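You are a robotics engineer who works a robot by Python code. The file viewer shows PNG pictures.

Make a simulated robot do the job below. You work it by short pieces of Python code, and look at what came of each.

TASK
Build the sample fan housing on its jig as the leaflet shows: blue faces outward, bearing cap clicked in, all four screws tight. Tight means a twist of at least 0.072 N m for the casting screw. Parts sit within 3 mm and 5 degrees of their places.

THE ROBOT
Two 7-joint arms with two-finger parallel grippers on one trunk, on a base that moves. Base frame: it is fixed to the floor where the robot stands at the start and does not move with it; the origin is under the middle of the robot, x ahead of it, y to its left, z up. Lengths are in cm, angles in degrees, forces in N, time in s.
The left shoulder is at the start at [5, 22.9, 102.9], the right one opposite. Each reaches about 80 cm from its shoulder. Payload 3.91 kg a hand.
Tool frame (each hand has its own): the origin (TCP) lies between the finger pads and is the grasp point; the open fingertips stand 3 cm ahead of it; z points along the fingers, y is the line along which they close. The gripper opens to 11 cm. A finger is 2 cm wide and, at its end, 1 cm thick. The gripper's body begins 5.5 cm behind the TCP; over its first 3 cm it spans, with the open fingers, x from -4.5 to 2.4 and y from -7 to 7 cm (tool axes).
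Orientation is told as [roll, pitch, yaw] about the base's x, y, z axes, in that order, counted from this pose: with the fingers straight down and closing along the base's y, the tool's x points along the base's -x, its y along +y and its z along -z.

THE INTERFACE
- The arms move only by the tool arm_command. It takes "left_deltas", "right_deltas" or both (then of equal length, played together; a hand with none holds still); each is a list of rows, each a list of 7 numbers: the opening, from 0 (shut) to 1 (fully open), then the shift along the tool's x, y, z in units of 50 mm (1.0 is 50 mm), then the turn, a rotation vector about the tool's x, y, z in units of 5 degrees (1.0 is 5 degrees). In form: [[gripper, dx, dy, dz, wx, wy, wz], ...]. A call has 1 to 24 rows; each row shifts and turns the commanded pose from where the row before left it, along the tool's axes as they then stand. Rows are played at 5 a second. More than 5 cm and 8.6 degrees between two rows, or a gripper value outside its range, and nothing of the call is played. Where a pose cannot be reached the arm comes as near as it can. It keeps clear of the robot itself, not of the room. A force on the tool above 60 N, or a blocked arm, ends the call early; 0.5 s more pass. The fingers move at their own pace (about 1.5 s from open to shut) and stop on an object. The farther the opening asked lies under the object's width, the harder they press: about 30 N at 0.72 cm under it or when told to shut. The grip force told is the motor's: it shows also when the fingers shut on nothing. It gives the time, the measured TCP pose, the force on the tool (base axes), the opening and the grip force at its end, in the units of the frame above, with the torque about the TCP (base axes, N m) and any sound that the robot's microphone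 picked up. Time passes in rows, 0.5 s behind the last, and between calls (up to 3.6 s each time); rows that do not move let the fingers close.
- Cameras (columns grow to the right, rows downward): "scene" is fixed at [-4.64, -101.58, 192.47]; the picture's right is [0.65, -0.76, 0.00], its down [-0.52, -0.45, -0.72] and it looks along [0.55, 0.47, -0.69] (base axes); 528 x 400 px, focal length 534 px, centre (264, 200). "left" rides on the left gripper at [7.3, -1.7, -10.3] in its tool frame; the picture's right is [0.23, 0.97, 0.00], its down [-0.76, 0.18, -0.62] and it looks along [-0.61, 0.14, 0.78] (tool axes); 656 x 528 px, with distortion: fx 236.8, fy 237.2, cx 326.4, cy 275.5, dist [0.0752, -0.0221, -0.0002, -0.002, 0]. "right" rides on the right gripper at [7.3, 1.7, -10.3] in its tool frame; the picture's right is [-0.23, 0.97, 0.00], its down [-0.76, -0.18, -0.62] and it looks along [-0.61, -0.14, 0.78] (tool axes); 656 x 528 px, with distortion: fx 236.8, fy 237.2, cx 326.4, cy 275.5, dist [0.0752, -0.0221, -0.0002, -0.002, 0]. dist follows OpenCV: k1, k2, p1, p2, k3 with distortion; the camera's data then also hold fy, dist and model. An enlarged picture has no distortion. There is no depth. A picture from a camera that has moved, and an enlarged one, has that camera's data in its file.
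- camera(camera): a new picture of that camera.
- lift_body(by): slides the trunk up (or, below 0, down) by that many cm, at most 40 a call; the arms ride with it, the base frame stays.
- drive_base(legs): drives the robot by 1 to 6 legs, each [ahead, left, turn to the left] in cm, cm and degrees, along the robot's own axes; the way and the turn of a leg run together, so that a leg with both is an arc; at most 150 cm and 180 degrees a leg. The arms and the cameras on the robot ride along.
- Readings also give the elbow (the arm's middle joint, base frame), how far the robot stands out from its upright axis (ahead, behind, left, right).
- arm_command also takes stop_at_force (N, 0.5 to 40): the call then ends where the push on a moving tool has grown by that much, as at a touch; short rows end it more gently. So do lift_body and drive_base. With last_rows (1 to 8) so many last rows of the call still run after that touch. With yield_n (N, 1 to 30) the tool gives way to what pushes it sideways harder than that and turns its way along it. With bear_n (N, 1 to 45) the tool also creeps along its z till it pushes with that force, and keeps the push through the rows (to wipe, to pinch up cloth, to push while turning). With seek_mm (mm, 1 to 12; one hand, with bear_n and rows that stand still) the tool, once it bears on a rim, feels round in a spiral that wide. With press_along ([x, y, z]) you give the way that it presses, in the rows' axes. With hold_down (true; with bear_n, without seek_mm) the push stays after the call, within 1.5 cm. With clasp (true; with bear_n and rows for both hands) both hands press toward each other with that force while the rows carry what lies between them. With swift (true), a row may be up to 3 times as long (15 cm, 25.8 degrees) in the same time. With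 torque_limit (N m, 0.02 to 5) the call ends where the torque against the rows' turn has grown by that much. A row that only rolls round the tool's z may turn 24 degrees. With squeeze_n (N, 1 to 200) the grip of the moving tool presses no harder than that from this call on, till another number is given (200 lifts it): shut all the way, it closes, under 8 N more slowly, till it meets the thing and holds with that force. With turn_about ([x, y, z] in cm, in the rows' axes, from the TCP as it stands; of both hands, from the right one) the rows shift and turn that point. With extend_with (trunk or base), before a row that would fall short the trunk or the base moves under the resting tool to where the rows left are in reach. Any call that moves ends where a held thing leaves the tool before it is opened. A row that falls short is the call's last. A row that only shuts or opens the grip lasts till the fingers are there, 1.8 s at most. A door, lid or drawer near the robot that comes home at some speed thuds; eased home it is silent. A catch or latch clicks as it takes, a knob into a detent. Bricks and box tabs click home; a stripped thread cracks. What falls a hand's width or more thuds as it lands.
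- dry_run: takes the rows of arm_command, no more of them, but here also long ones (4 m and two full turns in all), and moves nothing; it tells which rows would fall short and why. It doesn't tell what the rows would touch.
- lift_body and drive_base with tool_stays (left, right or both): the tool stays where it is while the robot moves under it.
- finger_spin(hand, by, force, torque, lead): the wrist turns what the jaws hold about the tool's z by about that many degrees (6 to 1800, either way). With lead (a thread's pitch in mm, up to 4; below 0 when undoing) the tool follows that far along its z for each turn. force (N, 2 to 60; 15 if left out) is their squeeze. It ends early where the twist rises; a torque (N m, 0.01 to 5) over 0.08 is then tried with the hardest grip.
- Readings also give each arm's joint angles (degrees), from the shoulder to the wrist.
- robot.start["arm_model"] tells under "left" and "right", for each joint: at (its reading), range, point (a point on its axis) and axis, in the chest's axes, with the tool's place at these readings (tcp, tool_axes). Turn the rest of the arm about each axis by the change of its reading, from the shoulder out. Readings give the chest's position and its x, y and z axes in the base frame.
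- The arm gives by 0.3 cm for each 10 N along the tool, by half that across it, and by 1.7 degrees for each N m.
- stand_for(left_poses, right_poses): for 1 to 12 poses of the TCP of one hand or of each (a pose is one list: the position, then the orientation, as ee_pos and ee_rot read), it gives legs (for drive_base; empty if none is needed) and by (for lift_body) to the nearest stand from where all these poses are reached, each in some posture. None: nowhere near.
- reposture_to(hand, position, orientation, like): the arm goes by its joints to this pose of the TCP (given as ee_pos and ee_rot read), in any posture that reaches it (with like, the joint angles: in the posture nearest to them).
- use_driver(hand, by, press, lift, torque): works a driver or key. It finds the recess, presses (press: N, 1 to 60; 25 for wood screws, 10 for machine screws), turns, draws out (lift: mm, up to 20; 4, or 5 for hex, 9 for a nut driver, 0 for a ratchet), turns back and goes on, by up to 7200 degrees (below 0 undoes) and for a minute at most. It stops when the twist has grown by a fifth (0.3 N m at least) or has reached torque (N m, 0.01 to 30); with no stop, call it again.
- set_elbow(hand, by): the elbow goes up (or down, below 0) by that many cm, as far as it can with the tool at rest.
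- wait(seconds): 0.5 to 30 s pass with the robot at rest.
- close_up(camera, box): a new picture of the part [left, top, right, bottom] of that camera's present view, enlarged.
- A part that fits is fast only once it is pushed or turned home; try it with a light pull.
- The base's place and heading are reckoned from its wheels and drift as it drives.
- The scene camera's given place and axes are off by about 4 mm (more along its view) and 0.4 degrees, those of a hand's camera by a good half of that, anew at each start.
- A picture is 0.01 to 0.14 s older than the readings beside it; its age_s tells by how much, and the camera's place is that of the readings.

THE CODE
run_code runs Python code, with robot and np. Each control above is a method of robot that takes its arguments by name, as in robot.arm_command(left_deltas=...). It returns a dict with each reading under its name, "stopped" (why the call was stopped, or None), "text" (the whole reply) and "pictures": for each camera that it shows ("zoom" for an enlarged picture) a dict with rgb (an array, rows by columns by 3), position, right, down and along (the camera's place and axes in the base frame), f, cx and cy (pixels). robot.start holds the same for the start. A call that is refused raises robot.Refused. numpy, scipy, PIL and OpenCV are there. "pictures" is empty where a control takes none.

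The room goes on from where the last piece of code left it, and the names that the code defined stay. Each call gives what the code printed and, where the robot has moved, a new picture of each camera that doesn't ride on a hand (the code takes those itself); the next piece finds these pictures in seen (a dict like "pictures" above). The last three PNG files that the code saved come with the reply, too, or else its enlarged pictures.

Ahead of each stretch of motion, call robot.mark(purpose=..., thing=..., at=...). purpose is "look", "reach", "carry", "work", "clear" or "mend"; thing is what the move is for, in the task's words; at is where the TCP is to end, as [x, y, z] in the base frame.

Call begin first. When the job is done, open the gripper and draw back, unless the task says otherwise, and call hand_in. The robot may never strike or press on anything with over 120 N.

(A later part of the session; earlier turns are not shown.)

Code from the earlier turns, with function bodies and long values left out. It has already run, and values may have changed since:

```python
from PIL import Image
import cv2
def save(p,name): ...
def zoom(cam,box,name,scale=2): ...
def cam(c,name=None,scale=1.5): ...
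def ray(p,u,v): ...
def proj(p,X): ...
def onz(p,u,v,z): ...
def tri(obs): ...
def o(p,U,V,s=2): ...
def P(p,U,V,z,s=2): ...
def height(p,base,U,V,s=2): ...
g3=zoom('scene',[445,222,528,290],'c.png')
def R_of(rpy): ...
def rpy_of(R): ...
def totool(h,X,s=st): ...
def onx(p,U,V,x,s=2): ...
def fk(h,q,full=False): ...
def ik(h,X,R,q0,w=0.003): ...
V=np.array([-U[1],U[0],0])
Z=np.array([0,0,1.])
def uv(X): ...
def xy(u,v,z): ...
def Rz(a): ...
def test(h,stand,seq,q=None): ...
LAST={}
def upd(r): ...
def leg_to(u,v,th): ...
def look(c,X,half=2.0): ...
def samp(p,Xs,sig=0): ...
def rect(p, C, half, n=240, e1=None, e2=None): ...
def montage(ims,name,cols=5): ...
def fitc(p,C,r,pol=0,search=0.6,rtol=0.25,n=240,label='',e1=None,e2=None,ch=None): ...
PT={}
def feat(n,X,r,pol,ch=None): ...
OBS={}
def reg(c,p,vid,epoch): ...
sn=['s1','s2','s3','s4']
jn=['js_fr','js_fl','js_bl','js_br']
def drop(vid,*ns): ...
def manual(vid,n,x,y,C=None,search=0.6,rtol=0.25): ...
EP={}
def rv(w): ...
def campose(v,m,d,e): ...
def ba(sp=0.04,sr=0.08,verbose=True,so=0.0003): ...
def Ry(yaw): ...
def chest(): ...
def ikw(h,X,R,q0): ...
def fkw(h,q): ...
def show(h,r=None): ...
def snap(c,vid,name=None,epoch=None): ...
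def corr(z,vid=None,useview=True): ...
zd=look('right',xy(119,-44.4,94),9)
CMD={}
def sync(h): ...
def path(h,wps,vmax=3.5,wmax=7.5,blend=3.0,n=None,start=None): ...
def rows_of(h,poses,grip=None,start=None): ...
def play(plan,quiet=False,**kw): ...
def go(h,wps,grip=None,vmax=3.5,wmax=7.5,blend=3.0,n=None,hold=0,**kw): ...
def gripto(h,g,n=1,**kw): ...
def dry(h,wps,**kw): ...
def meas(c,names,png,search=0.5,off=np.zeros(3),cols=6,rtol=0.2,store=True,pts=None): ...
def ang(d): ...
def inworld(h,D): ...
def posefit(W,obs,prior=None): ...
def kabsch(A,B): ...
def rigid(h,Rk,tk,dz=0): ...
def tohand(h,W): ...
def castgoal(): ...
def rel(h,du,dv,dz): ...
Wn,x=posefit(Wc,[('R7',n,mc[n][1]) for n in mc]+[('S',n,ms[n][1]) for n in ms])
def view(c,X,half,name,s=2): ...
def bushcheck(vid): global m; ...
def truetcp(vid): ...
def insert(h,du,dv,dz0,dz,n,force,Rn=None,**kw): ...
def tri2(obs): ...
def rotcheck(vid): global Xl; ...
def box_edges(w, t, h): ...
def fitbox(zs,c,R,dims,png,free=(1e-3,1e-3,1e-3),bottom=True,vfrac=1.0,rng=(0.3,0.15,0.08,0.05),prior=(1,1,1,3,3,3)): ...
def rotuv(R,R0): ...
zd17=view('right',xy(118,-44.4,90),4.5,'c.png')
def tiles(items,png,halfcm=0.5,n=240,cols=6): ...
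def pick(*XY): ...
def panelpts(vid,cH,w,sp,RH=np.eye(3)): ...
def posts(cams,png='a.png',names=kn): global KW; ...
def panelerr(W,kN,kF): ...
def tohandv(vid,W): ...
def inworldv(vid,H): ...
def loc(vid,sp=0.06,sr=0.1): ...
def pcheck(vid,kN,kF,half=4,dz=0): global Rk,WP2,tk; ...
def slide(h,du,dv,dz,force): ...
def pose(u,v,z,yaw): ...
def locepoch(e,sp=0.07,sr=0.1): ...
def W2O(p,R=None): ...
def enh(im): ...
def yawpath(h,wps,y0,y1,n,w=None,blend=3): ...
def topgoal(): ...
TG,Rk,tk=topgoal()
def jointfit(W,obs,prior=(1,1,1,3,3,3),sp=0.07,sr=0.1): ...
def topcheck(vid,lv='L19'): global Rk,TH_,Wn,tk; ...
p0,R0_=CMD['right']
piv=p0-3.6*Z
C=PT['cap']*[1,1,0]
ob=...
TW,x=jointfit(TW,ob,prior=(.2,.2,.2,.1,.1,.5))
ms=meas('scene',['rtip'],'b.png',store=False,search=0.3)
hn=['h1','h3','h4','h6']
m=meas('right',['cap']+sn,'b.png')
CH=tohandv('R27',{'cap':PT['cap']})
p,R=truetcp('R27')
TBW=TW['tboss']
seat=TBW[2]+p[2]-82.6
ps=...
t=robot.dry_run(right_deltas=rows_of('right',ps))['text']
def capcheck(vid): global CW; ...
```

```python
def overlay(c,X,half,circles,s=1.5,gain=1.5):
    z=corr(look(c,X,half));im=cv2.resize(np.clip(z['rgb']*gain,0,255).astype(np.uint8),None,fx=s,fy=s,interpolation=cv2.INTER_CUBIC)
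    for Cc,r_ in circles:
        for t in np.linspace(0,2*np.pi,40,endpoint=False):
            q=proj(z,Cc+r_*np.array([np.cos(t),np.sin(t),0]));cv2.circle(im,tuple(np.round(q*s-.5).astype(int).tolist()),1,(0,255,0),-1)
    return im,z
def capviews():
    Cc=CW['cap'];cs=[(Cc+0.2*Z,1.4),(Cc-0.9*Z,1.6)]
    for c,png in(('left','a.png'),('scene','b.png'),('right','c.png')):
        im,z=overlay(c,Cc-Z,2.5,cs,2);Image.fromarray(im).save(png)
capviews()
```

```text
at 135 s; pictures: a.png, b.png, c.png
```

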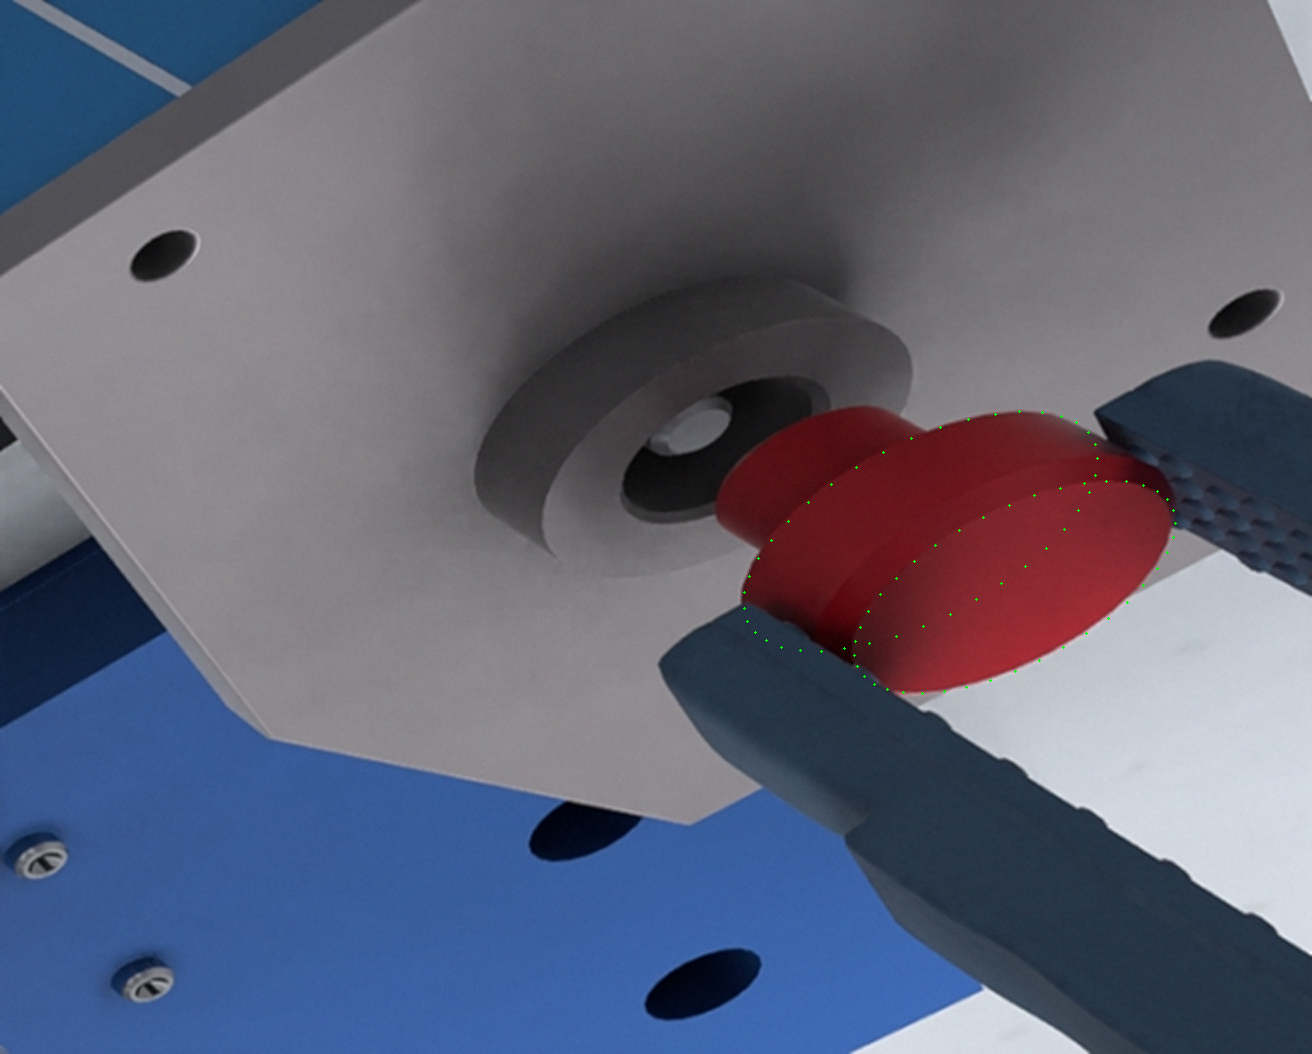

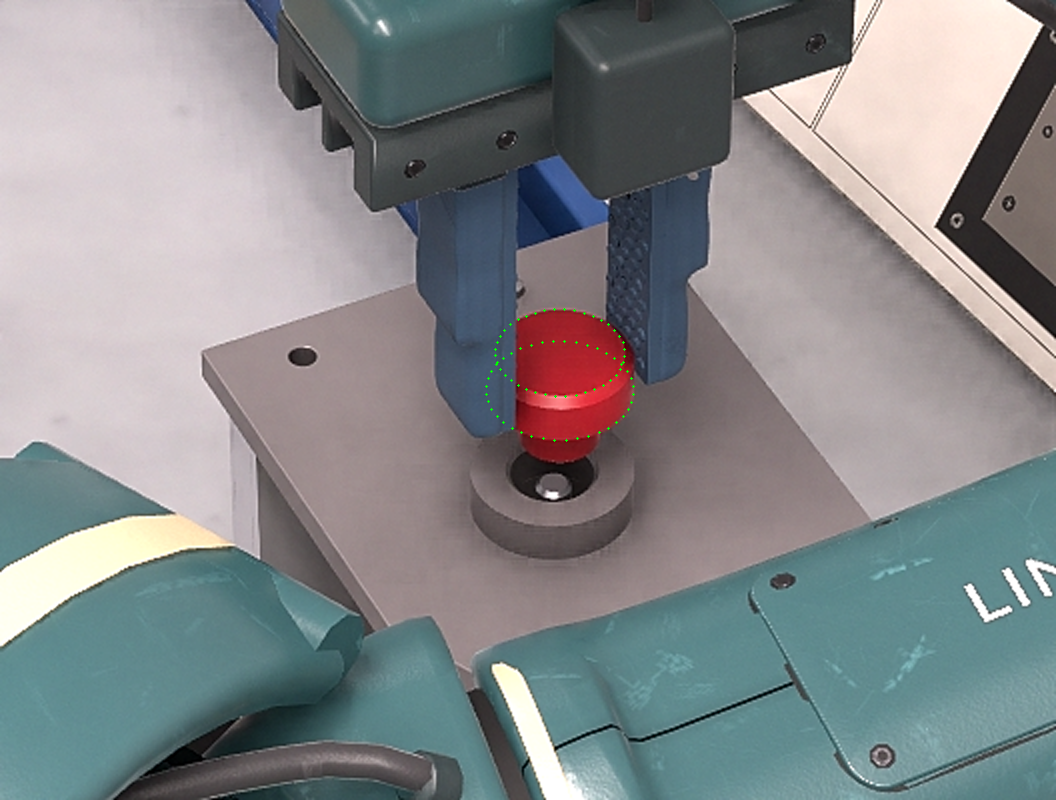

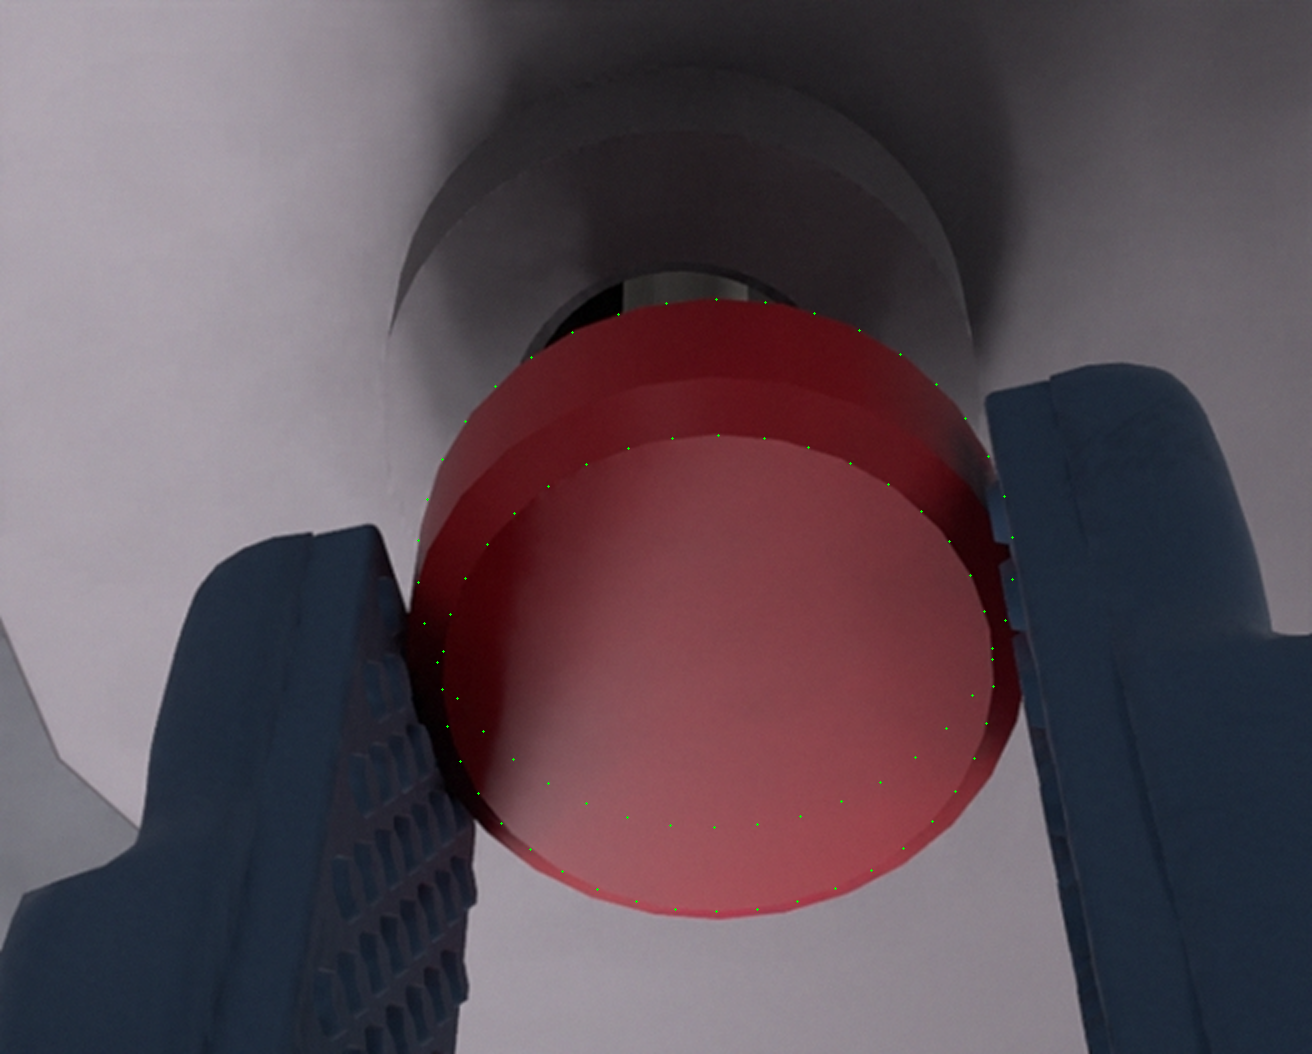

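```python
def capcheck(vid):
    global CW
    snap('right',vid,'a.png');meas('right',['js_bl','js_fl']+hn,'b.png');loc(vid)
    CW=inworldv(vid,CH);p,R=truetcp(vid);print('model',uv(CW['cap']-TBW),'lean',np.degrees(uv(R[:,2]))[:2])
r=go('right',[rel('right',-0.15,-0.09,-0.5)],n=2,stop_at_force=4)
capcheck('R29');capviews()
```

```text
right t 135.6 uvz [ 82.75  -2.71 101.03] yaw -89.7 lean [-0.1 -0.1] F [0.2 0.4 0.1] T [ 0.01 -0.01 -0.02] w 2.99 g 30.1 q [103, 35, -90, 119, -77, 91, 20] stop: None
   > right joints allow a turn about the tool's z of: [180.0, -190.0]
R29 6 marks [-0.005  0.038 -0.073 -0.005  0.032 -0.126] cost 8.3
model [0.125 0.127 2.482] lean [-0.143 -0.241]
at 136 s; pictures: scene, a.png, b.png, c.png
```

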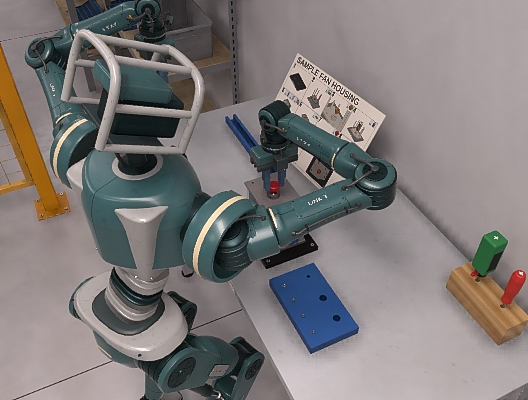

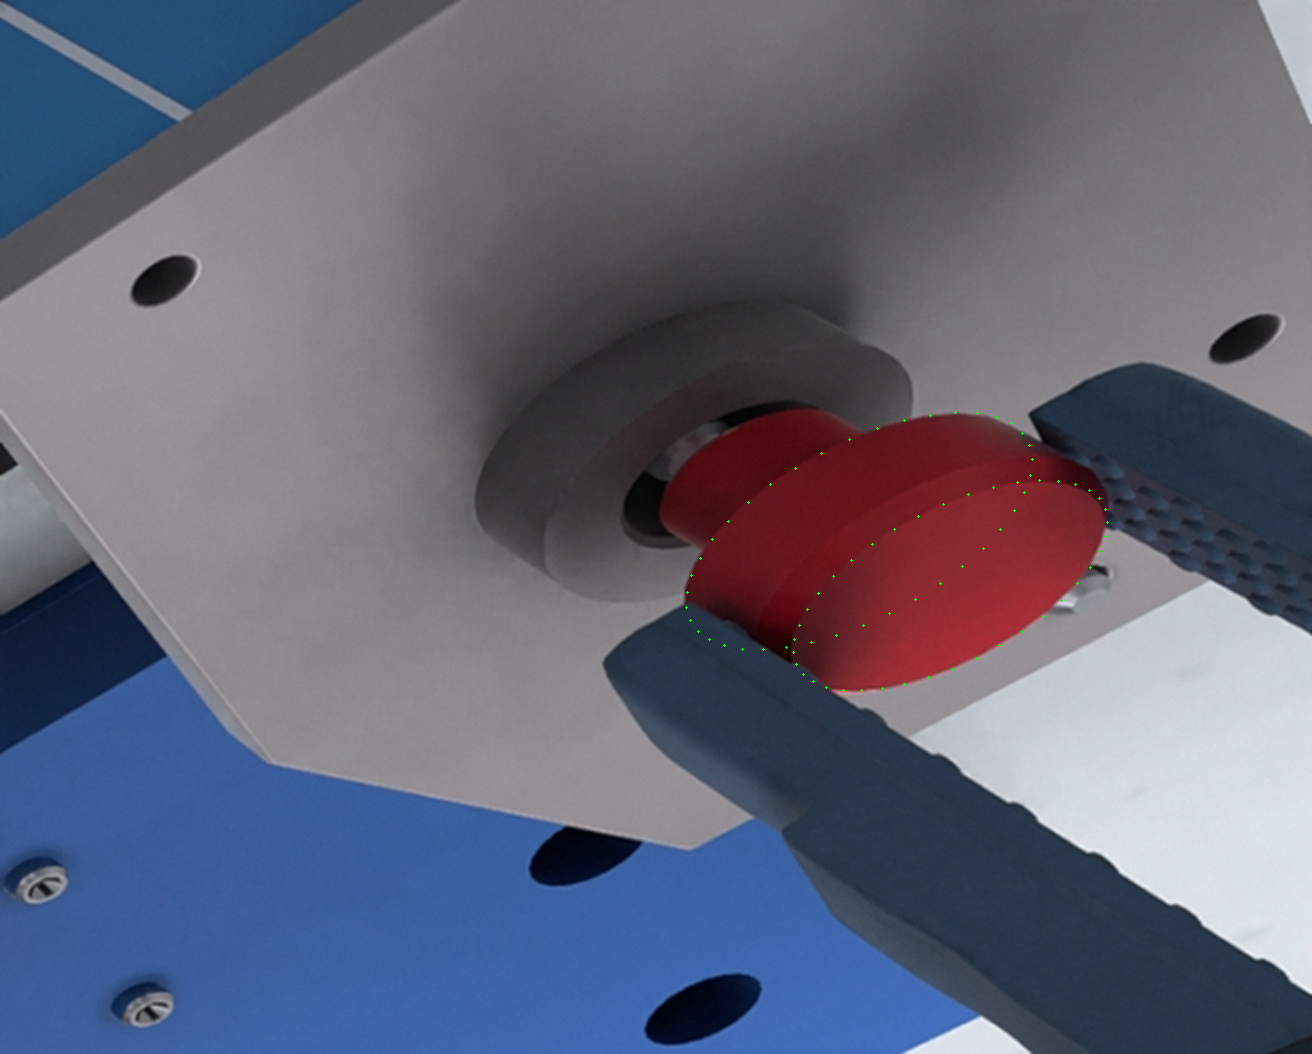

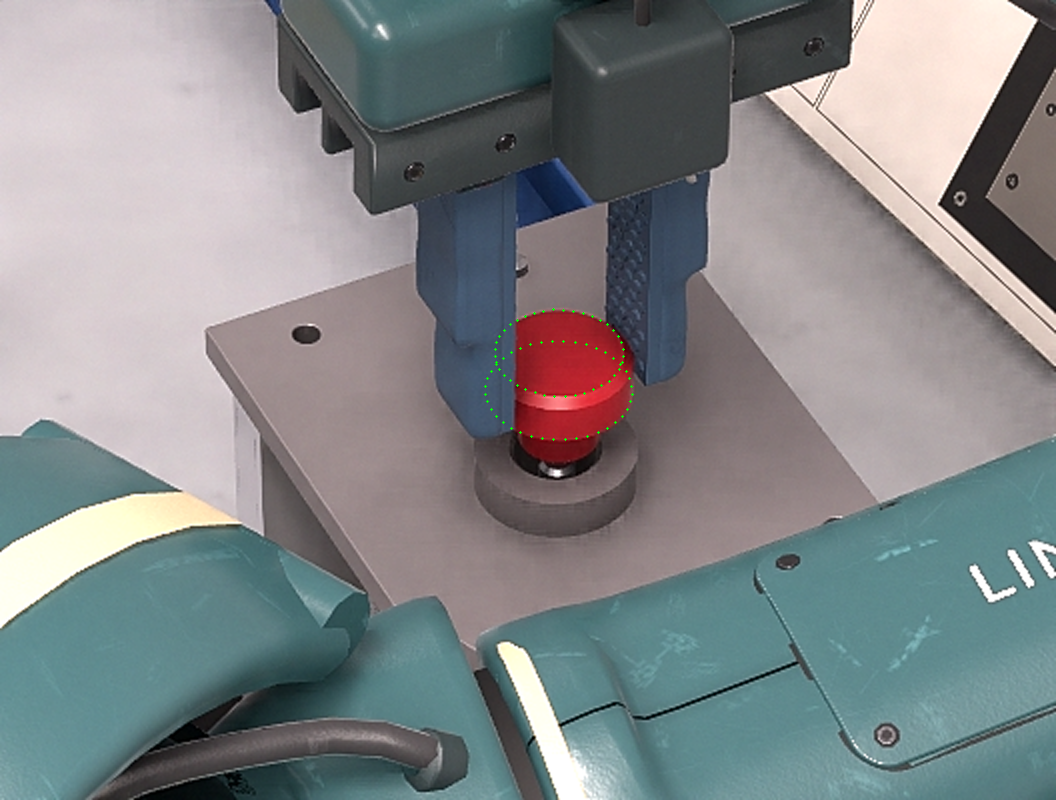

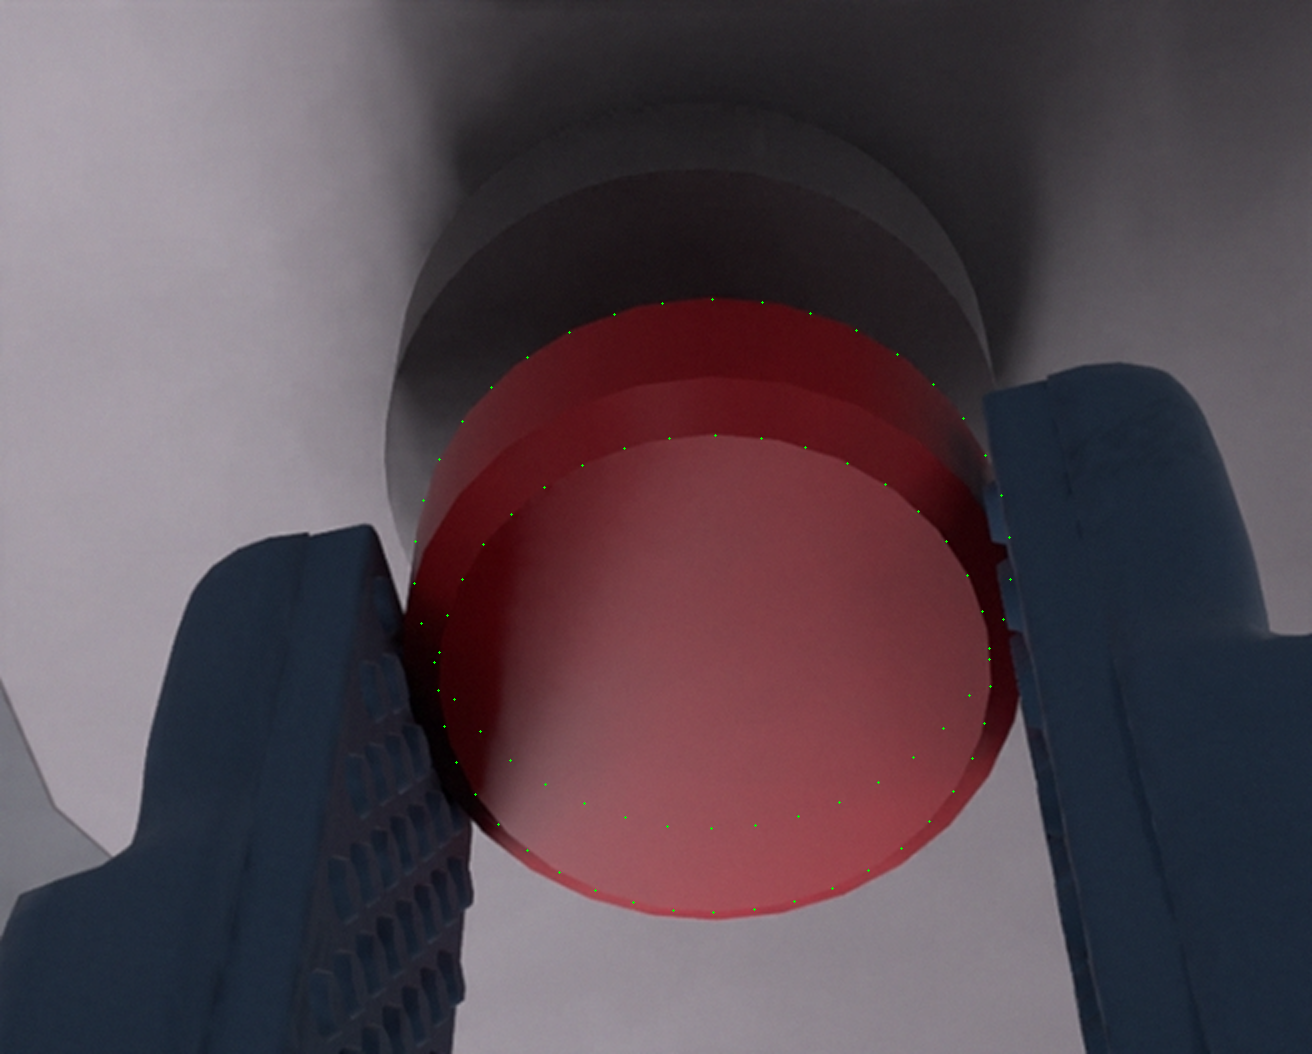

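```python
r=insert('right',-0.12,-0.11,0.03,1.85,8,8)
capcheck('R30');capviews()
```

```text
right t 137.6 uvz [82.57 -2.92 99.58] yaw -89.8 lean [0.1 0. ] F [2.8 0.1 6.7] T [-0.01 -0.1   0.  ] w 2.99 g 29.7 q [102, 36, -91, 120, -79, 90, 20] stop: None
   > right joints allow a turn about the tool's z of: [150.0, -190.0]
R30 6 marks [-0.01   0.044  0.053  0.02   0.109  0.206] cost 18.6
model [-0.036 -0.025  1.05 ] lean [ 0.056 -0.01 ]
at 138 s; pictures: scene, a.png, b.png, c.png
```

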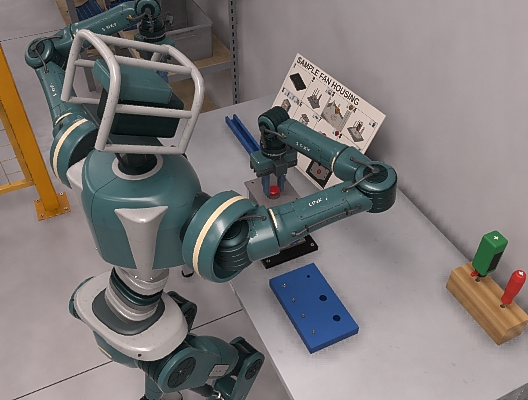

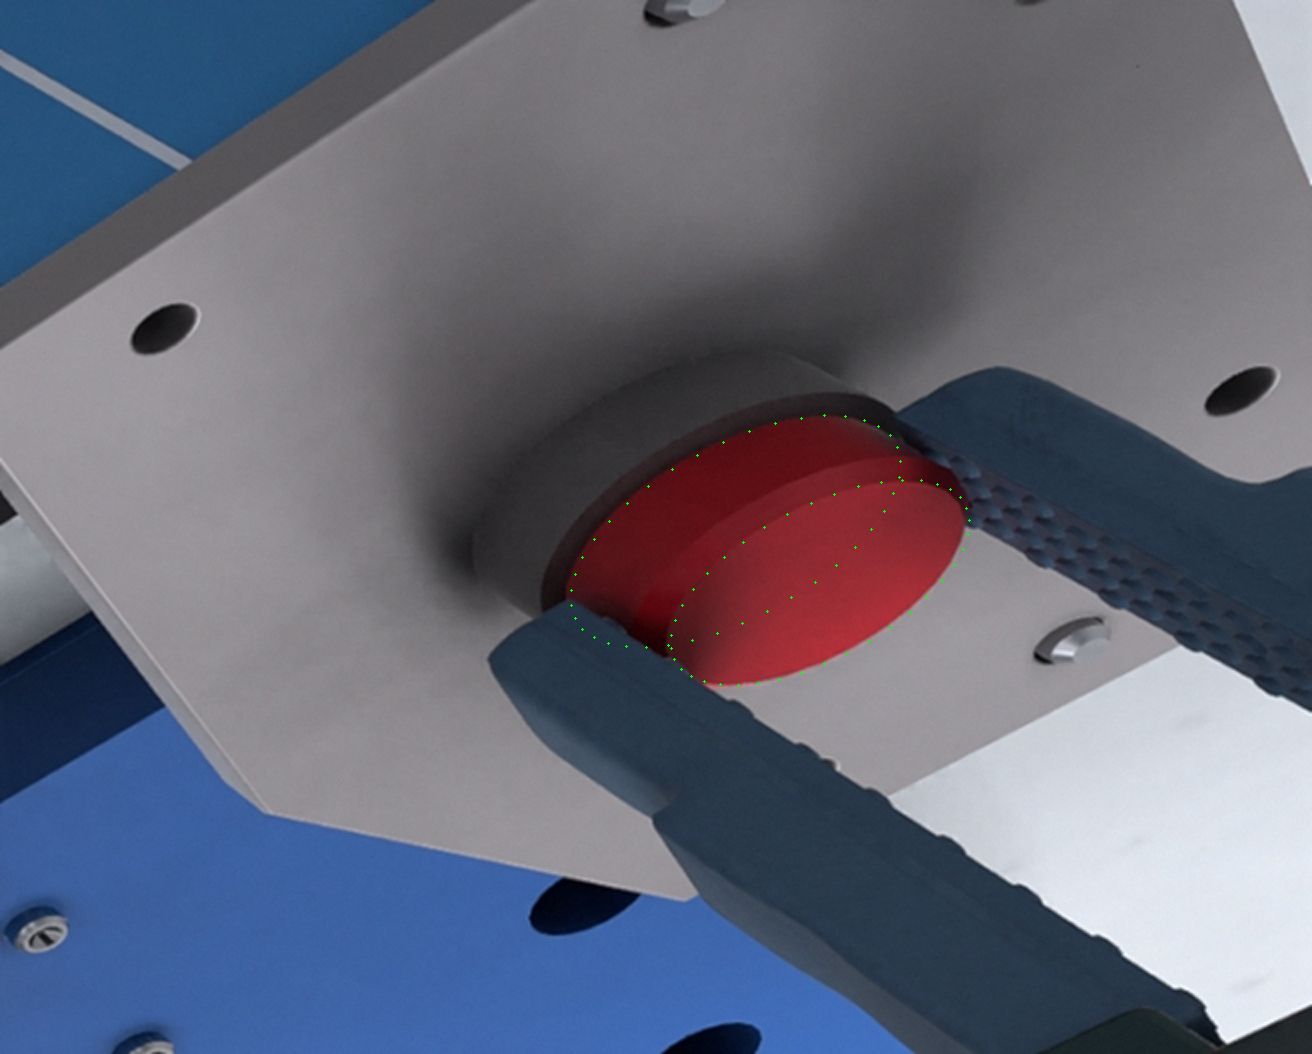

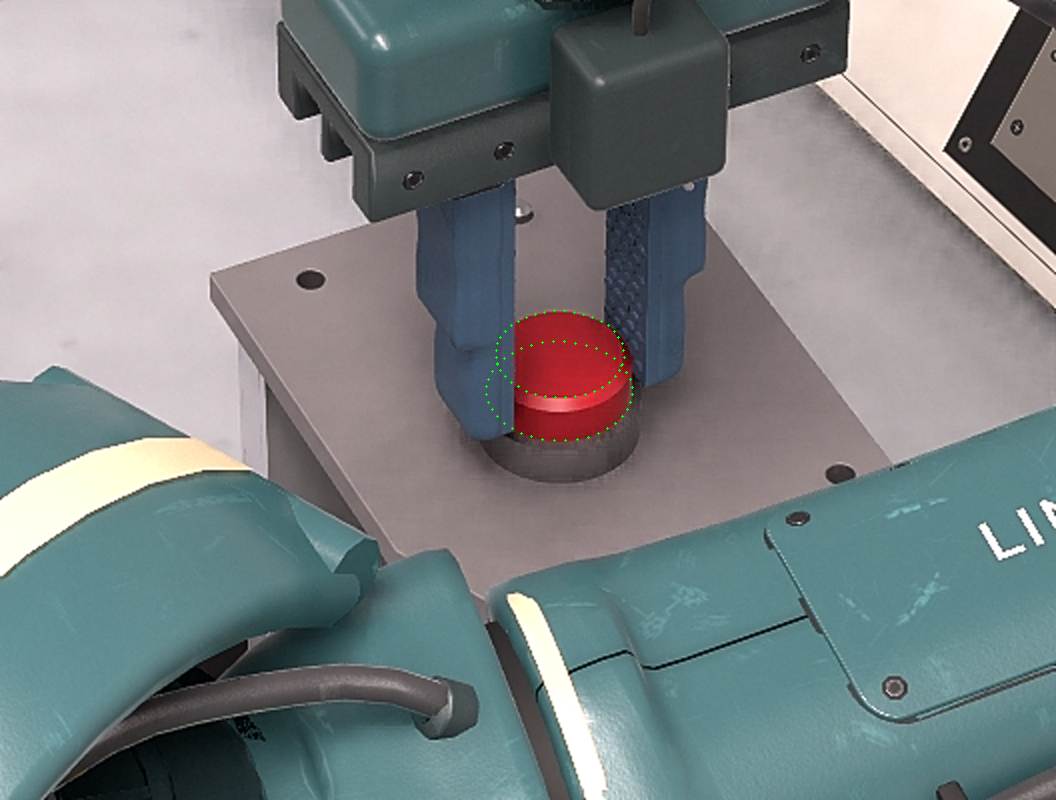

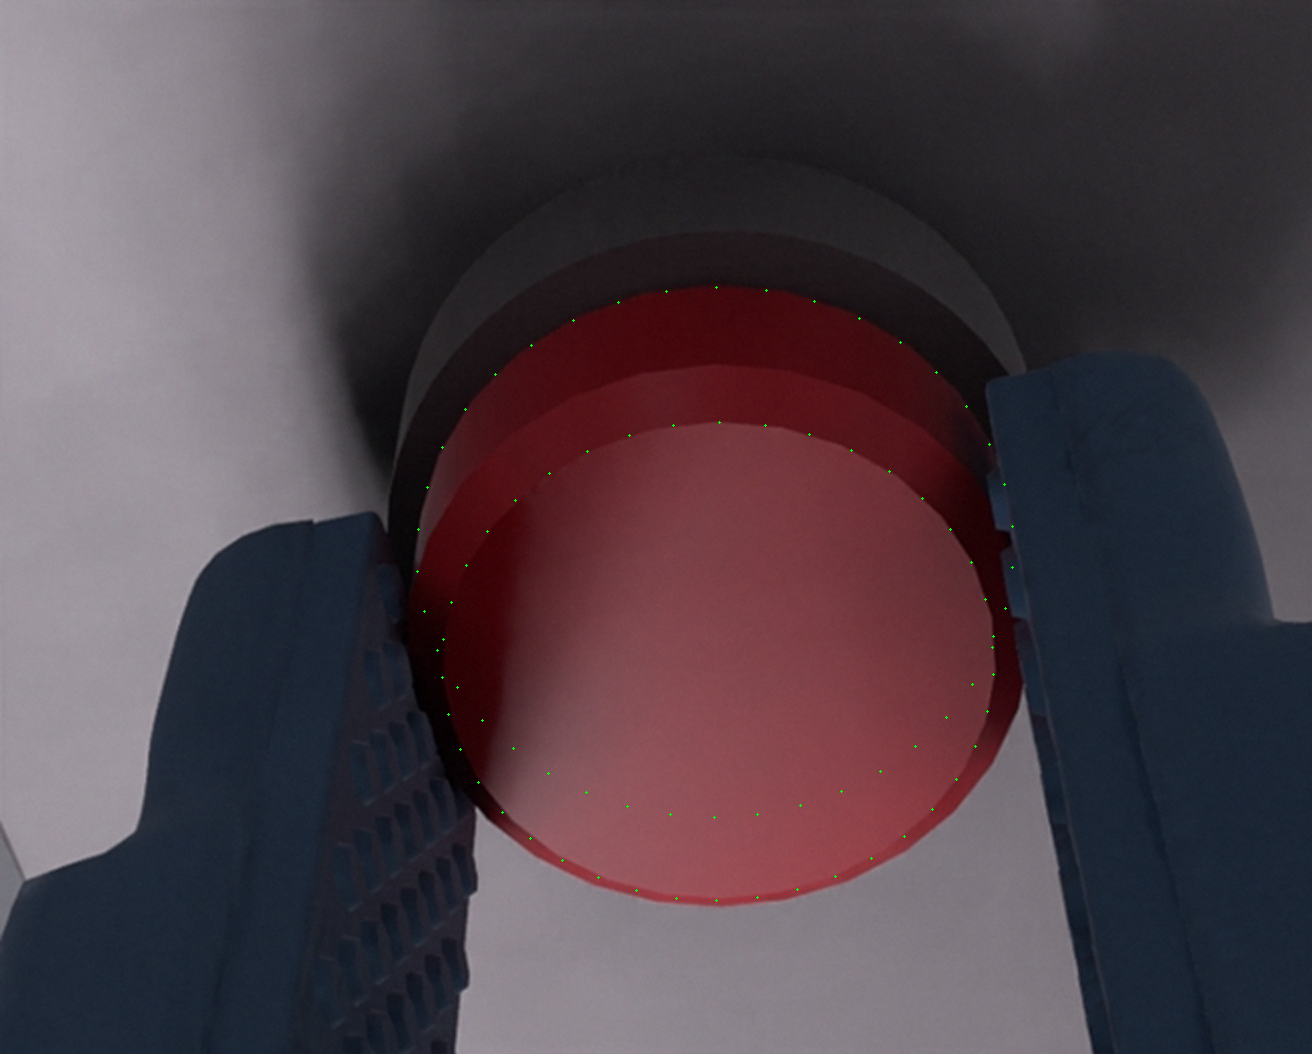

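```python
robot.mark(purpose='work',thing='bearing cap',at=(TBW*[1,1,0]+seat*Z).tolist())
r=play({'right':([CMD['right']]*7,None)},bear_n=22)
print([k for k in r if not k.startswith(('left','right'))])
capcheck('R31');capviews()
```

```text
right t 139.2 uvz [82.53 -2.79 99.52] yaw -89.7 lean [0.4 0.4] F [ 4.7  0.8 20.6] T [ 0.01 -0.06 -0.01] w 2.99 g 29.9 q [102, 36, -91, 120, -80, 90, 20] stop: None
   > right_mean force: [4.05, -1.35, 19.23]
   > right joints allow a turn about the tool's z of: [150.0, -190.0]
   > heard: snap
['stopped', 'text', 'clock', 'trunk travel left (down, up)', 'robot x, y, heading', 'stands out', 'chest position', 'chest axes', 'heard', 'pictures']
R31 6 marks [0.051 0.07  0.033 0.078 0.17  0.257] cost 24.9
model [0.014 0.009 0.941] lean [0.27 0.26]
at 139 s; pictures: scene, a.png, b.png, c.png
```

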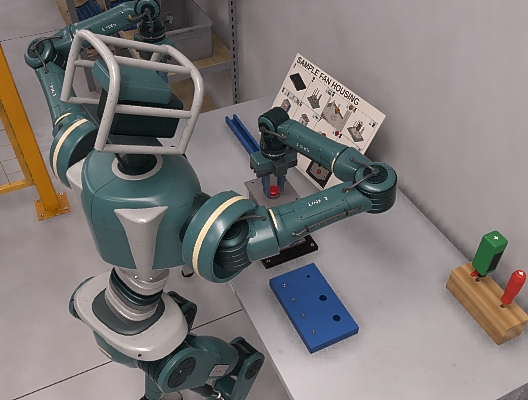

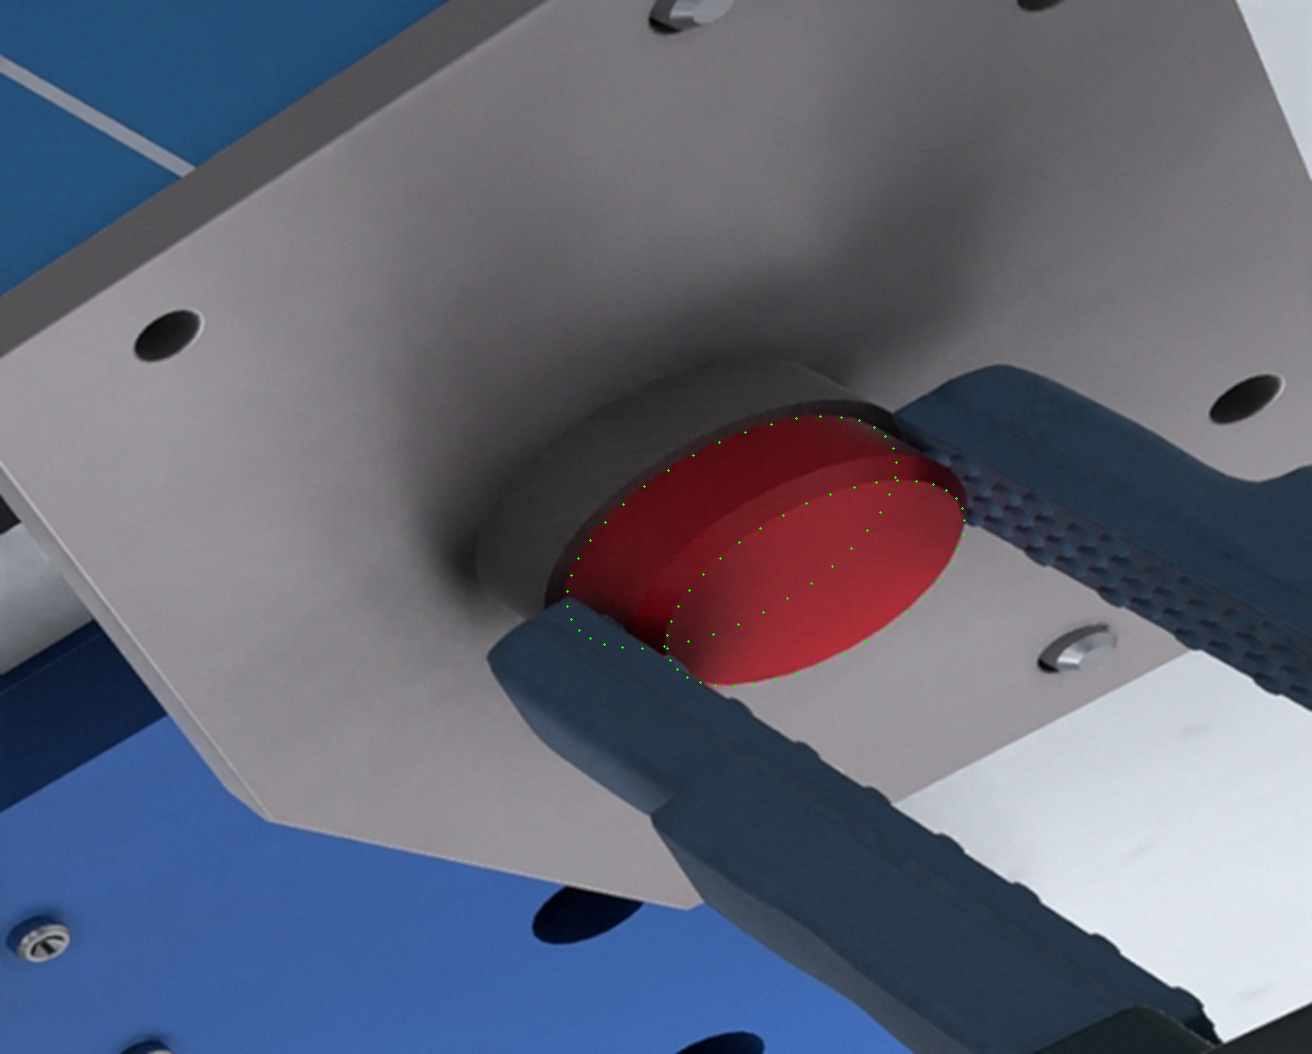

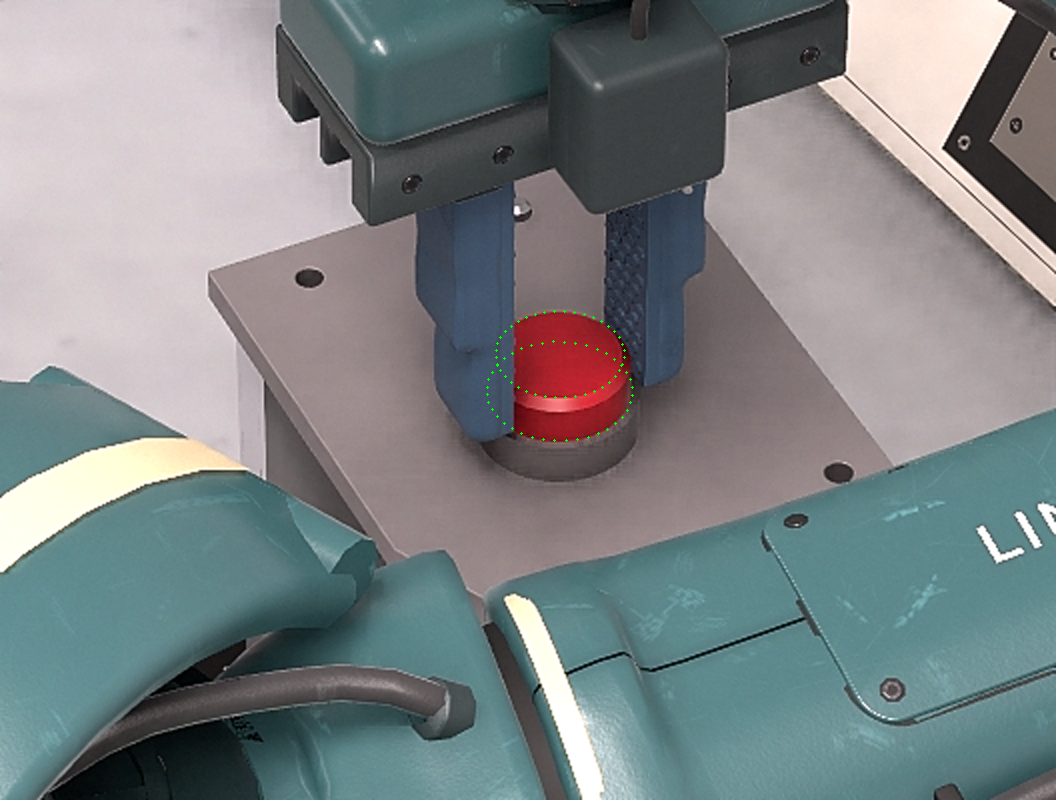

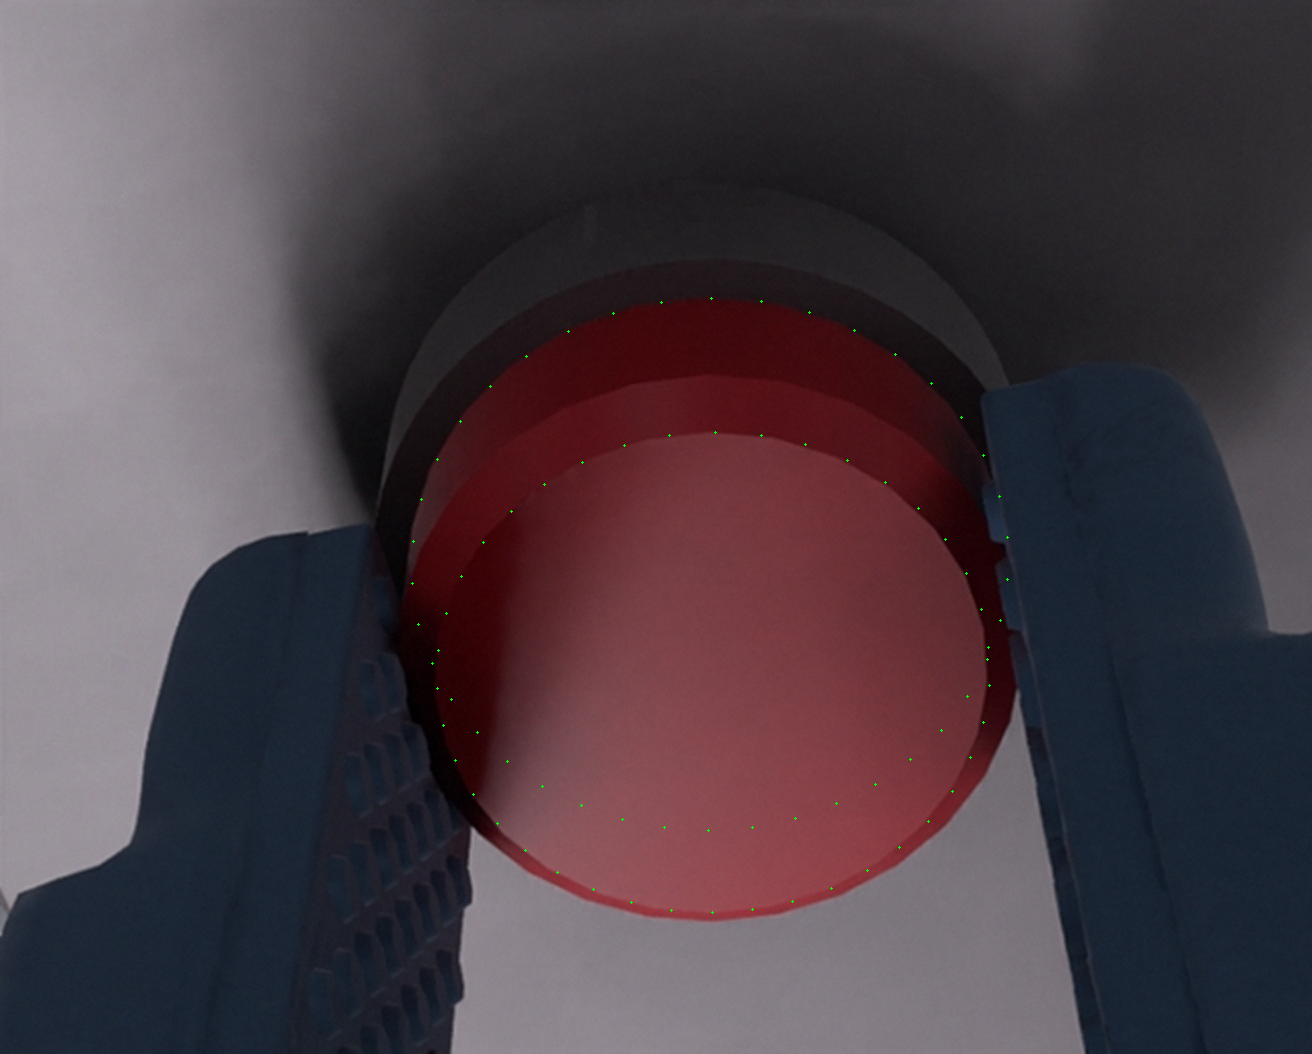

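```python
robot.mark(purpose='clear',thing='bearing cap',at=xy(98,-22,110).tolist())
r=gripto('right',0.44)
p0=CMD['right'][0]
g3c=corr(dict(g3,vid='S'));zdc=corr(zd);zd17=corr(zd17)
Dtop,e=tri([o(g3c,680,185),o(zdc,874,955)]);print('top',uv(Dtop),e)
Dhole,e=tri([o(g3c,461,685),o(zdc,390,513),o(zd17,411,420)]);print('hole',uv(Dhole),e)
X,e=tri([o(g3c,413,618),o(zd17,359,700)]);print('bar corner?',uv(X),e)
def onv(p,U_,V_,v,s=2):
    o_,d=ray(p,U_/s,V_/s);return o_+d*(v-o_@V)/(d@V)
a,e=tri([o(zdc,471,531),o(zd17,889,600)]);print('pad corner',uv(a),e)
for q in[(471,531),(640,507),(889,677),(679,707)]: print('pad+v',uv(onv(zdc,*q,a@V)))
vm=2*(Dtop@V)-a@V
for q in[(661,386),(765,342),(668,550),(567,595)]: print('pad-v',uv(onv(g3c,*q,vm)))
a1=onv(zdc,679,707,a@V);print('yaw from +v pad',ang(P(zdc,889,677,a1[2])-a1))
a1=onv(g3c,661,386,vm);print('yaw from -v pad',ang(P(g3c,765,342,a1[2])-a1))
qn=np.array(LAST['right_joint angles'])
for stand in[(46,-25,35,113),(47,-24,30,113)]:
    for yw in(0,-180):
        print(stand,yw);test('right',stand,[('pre',(105,-40,110,-60)),('hover',(118.4,-44.6,107,yw)),('drv',(118.4,-44.6,99,yw))],qn)
for yw in(0,-180):
    print('D',yw);test('right',(43,-6,0,113),[('pre',(95,-30,110,yw)),('s1',(76.2,-22.2,102,yw)),('s4',(76.2,-37.2,102,yw)),('up',(76.2,-27.2,116,yw)),('h4',(79.8,4,117,yw)),('h1',(87.6,-6.8,114,yw))],qn)
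```

```text
right t 140.7 uvz [82.54 -2.8  99.54] yaw -89.7 lean [0.2 0.3] F [ 0.2 -0.2 -0.3] T [-0.01 -0.02  0.  ] w 4.82 g 0.0 q [102, 36, -91, 120, -80, 90, 20] stop: None
   > right_mean force: [0.05, 0.0, 0.31]
   > right joints allow a turn about the tool's z of: [150.0, -190.0]
top [117.952 -44.274 102.655] [0.015, 0.015]
hole [118.132 -44.205  87.011] [0.009, 0.021, 0.018]
bar corner? [115.438 -44.287  90.782] [0.028, 0.028]
pad corner [116.75  -42.127  93.202] [0.001, 0.001]
pad+v [116.751 -42.127  93.201]
pad+v [119.346 -42.127  93.293]
pad+v [119.245 -42.127  99.681]
pad+v [116.66  -42.127  99.681]
pad-v [116.605 -46.42   99.699]
pad-v [119.235 -46.42   99.66 ]
pad-v [119.245 -46.42   93.322]
pad-v [116.632 -46.42   93.316]
yaw from +v pad -0.00030039475222688186
yaw from -v pad -0.4524022534558799
(46, -25, 35, 113) 0
pre [111.  77. -85.  93. -83. 115. -67.] 0.0 elbow [ 13. -53.   3.]
hover [ 107.   63.  -90.   51.  -94.  107. -157.] 0.0 elbow [ 20. -50.   5.]
drv [  97.   67.  -91.   57.  -91.   96. -155.] 0.0 elbow [ 19. -51.   2.]
(46, -25, 35, 113) -180
pre [111.  77. -85.  93. -83. 115. -67.] 0.0 elbow [ 13. -53.   3.]
hover [107.  63. -90.  51. -94. 107.  23.] 0.0 elbow [ 20. -50.   5.]
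drv [ 97.  67. -91.  57. -91.  96.  25.] 0.0 elbow [ 19. -51.   2.]
(47, -24, 30, 113) 0
pre [110.  71. -86.  92. -82. 113. -67.] 0.0 elbow [ 16. -52.   4.]
hover [ 106.   56.  -90.   49.  -92.  106. -158.] 0.0 elbow [ 23. -48.   5.]
drv [  97.   60.  -91.   55.  -90.   96. -155.] 0.0 elbow [ 22. -49.   2.]
(47, -24, 30, 113) -180
pre [110.  71. -86.  92. -82. 113. -67.] 0.0 elbow [ 16. -52.   4.]
hover [106.  56. -91.  49. -92. 105.  22.] 0.0 elbow [ 23. -48.   5.]
drv [ 97.  60. -92.  55. -90.  96.  25.] 0.0 elbow [ 22. -49.   2.]
D 0
pre [ 105.   40.  -83.   79.  -82.  108. -139.] 0.0 elbow [ 29. -41.   7.]
s1 [ 100.   49.  -83.  129.  -76.   97. -100.] 0.0 elbow [ 26. -45.   4.]
s4 [  99.   78.  -82.  128.  -78.  102. -129.] 0.0 elbow [ 13. -53.   2.]
up [ 115.   53.  -75.  116.  -59.  113. -108.] 0.0 elbow [ 23. -46.   9.]
h4 [119.  -4. -81.  74. -63. 103. -97.] 0.0 elbow [ 32. -19.  15.]
h1 [ 113.   12.  -85.   79.  -69.  103. -110.] 0.0 elbow [ 33. -28.  12.]
D -180
pre [111.  40. -93.  79. -76. 103.  40.] 0.0 elbow [ 28. -41.   9.]
s1 [109.  50. -94. 129. -74.  91.  79.] 0.0 elbow [ 25. -45.   7.]
s4 [110.  78. -94. 128. -77.  99.  51.] 0.0 elbow [ 13. -53.   3.]
up [124.  54. -85. 116. -56. 109.  69.] 0.0 elbow [ 21. -47.  11.]
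h4 [124.  -4. -88.  74. -57.  99.  81.] 0.0 elbow [ 30. -19.  17.]
h1 [118.  12. -92.  79. -63.  99.  68.] 0.0 elbow [ 32. -28.  15.]
at 141 s; pictures: scene
```

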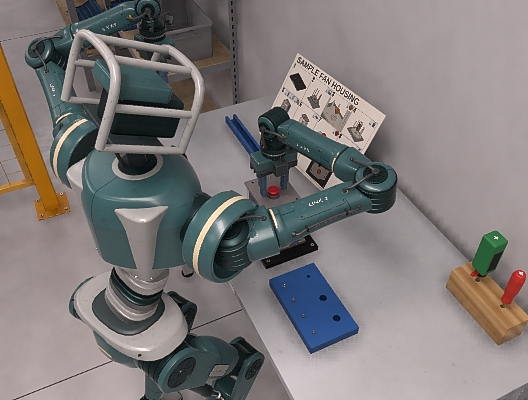

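```python
r=upd(robot.lift_body(by=8));sync('left');sync('right');show('right')
robot.mark(purpose='reach',thing='electric driver',at=(Dtop-3.4*Z).tolist())
lg=leg_to(46,-25,34);print(lg)
r=upd(robot.drive_base(legs=[lg]));sync('left');sync('right');show('right');print(r['robot x, y, heading'],uv(np.r_[r['robot x, y, heading'][:2],0]))
EPOCH=3;EP[3]=EP[2].copy()
snap('right','R32','a.png');snap('left','L20','b.png')
meas('right',jn+sn,'c.png',search=0.9);meas('left',jn,'c.png',search=0.9);locepoch(3)
z=view('scene',TBW-3*Z,10,'c.png')
```

```text
right t 142.2 uvz [ 82.57  -2.78 107.59] yaw -89.7 lean [0.2 0.3] F [-0.6  0.5  0.8] T [0.03 0.   0.  ] w 4.82 g 0.0 q [102, 36, -92, 120, -79, 90, 20] stop: None
[-7.651480454433409, -12.837627951140572, 7.899999999999999]
right t 143.8 uvz [ 81.35 -13.16 107.51] yaw -81.7 lean [0.24 0.44] F [-0.6 -0.3 -0.3] T [-0.01 -0.02  0.02] w 4.82 g 0.2 q [102, 36, -92, 120, -79, 90, 20] stop: None
[32.59, -41.34, 10.7] [ 46.415 -24.835   0.   ]
epoch 3 [-0.14  -0.195 -0.228] cost 0.4 L20 3 [ 0.004  0.001  0.001  0.013 -0.016  0.009]
at 144 s; pictures: scene, a.png, b.png, c.png
```

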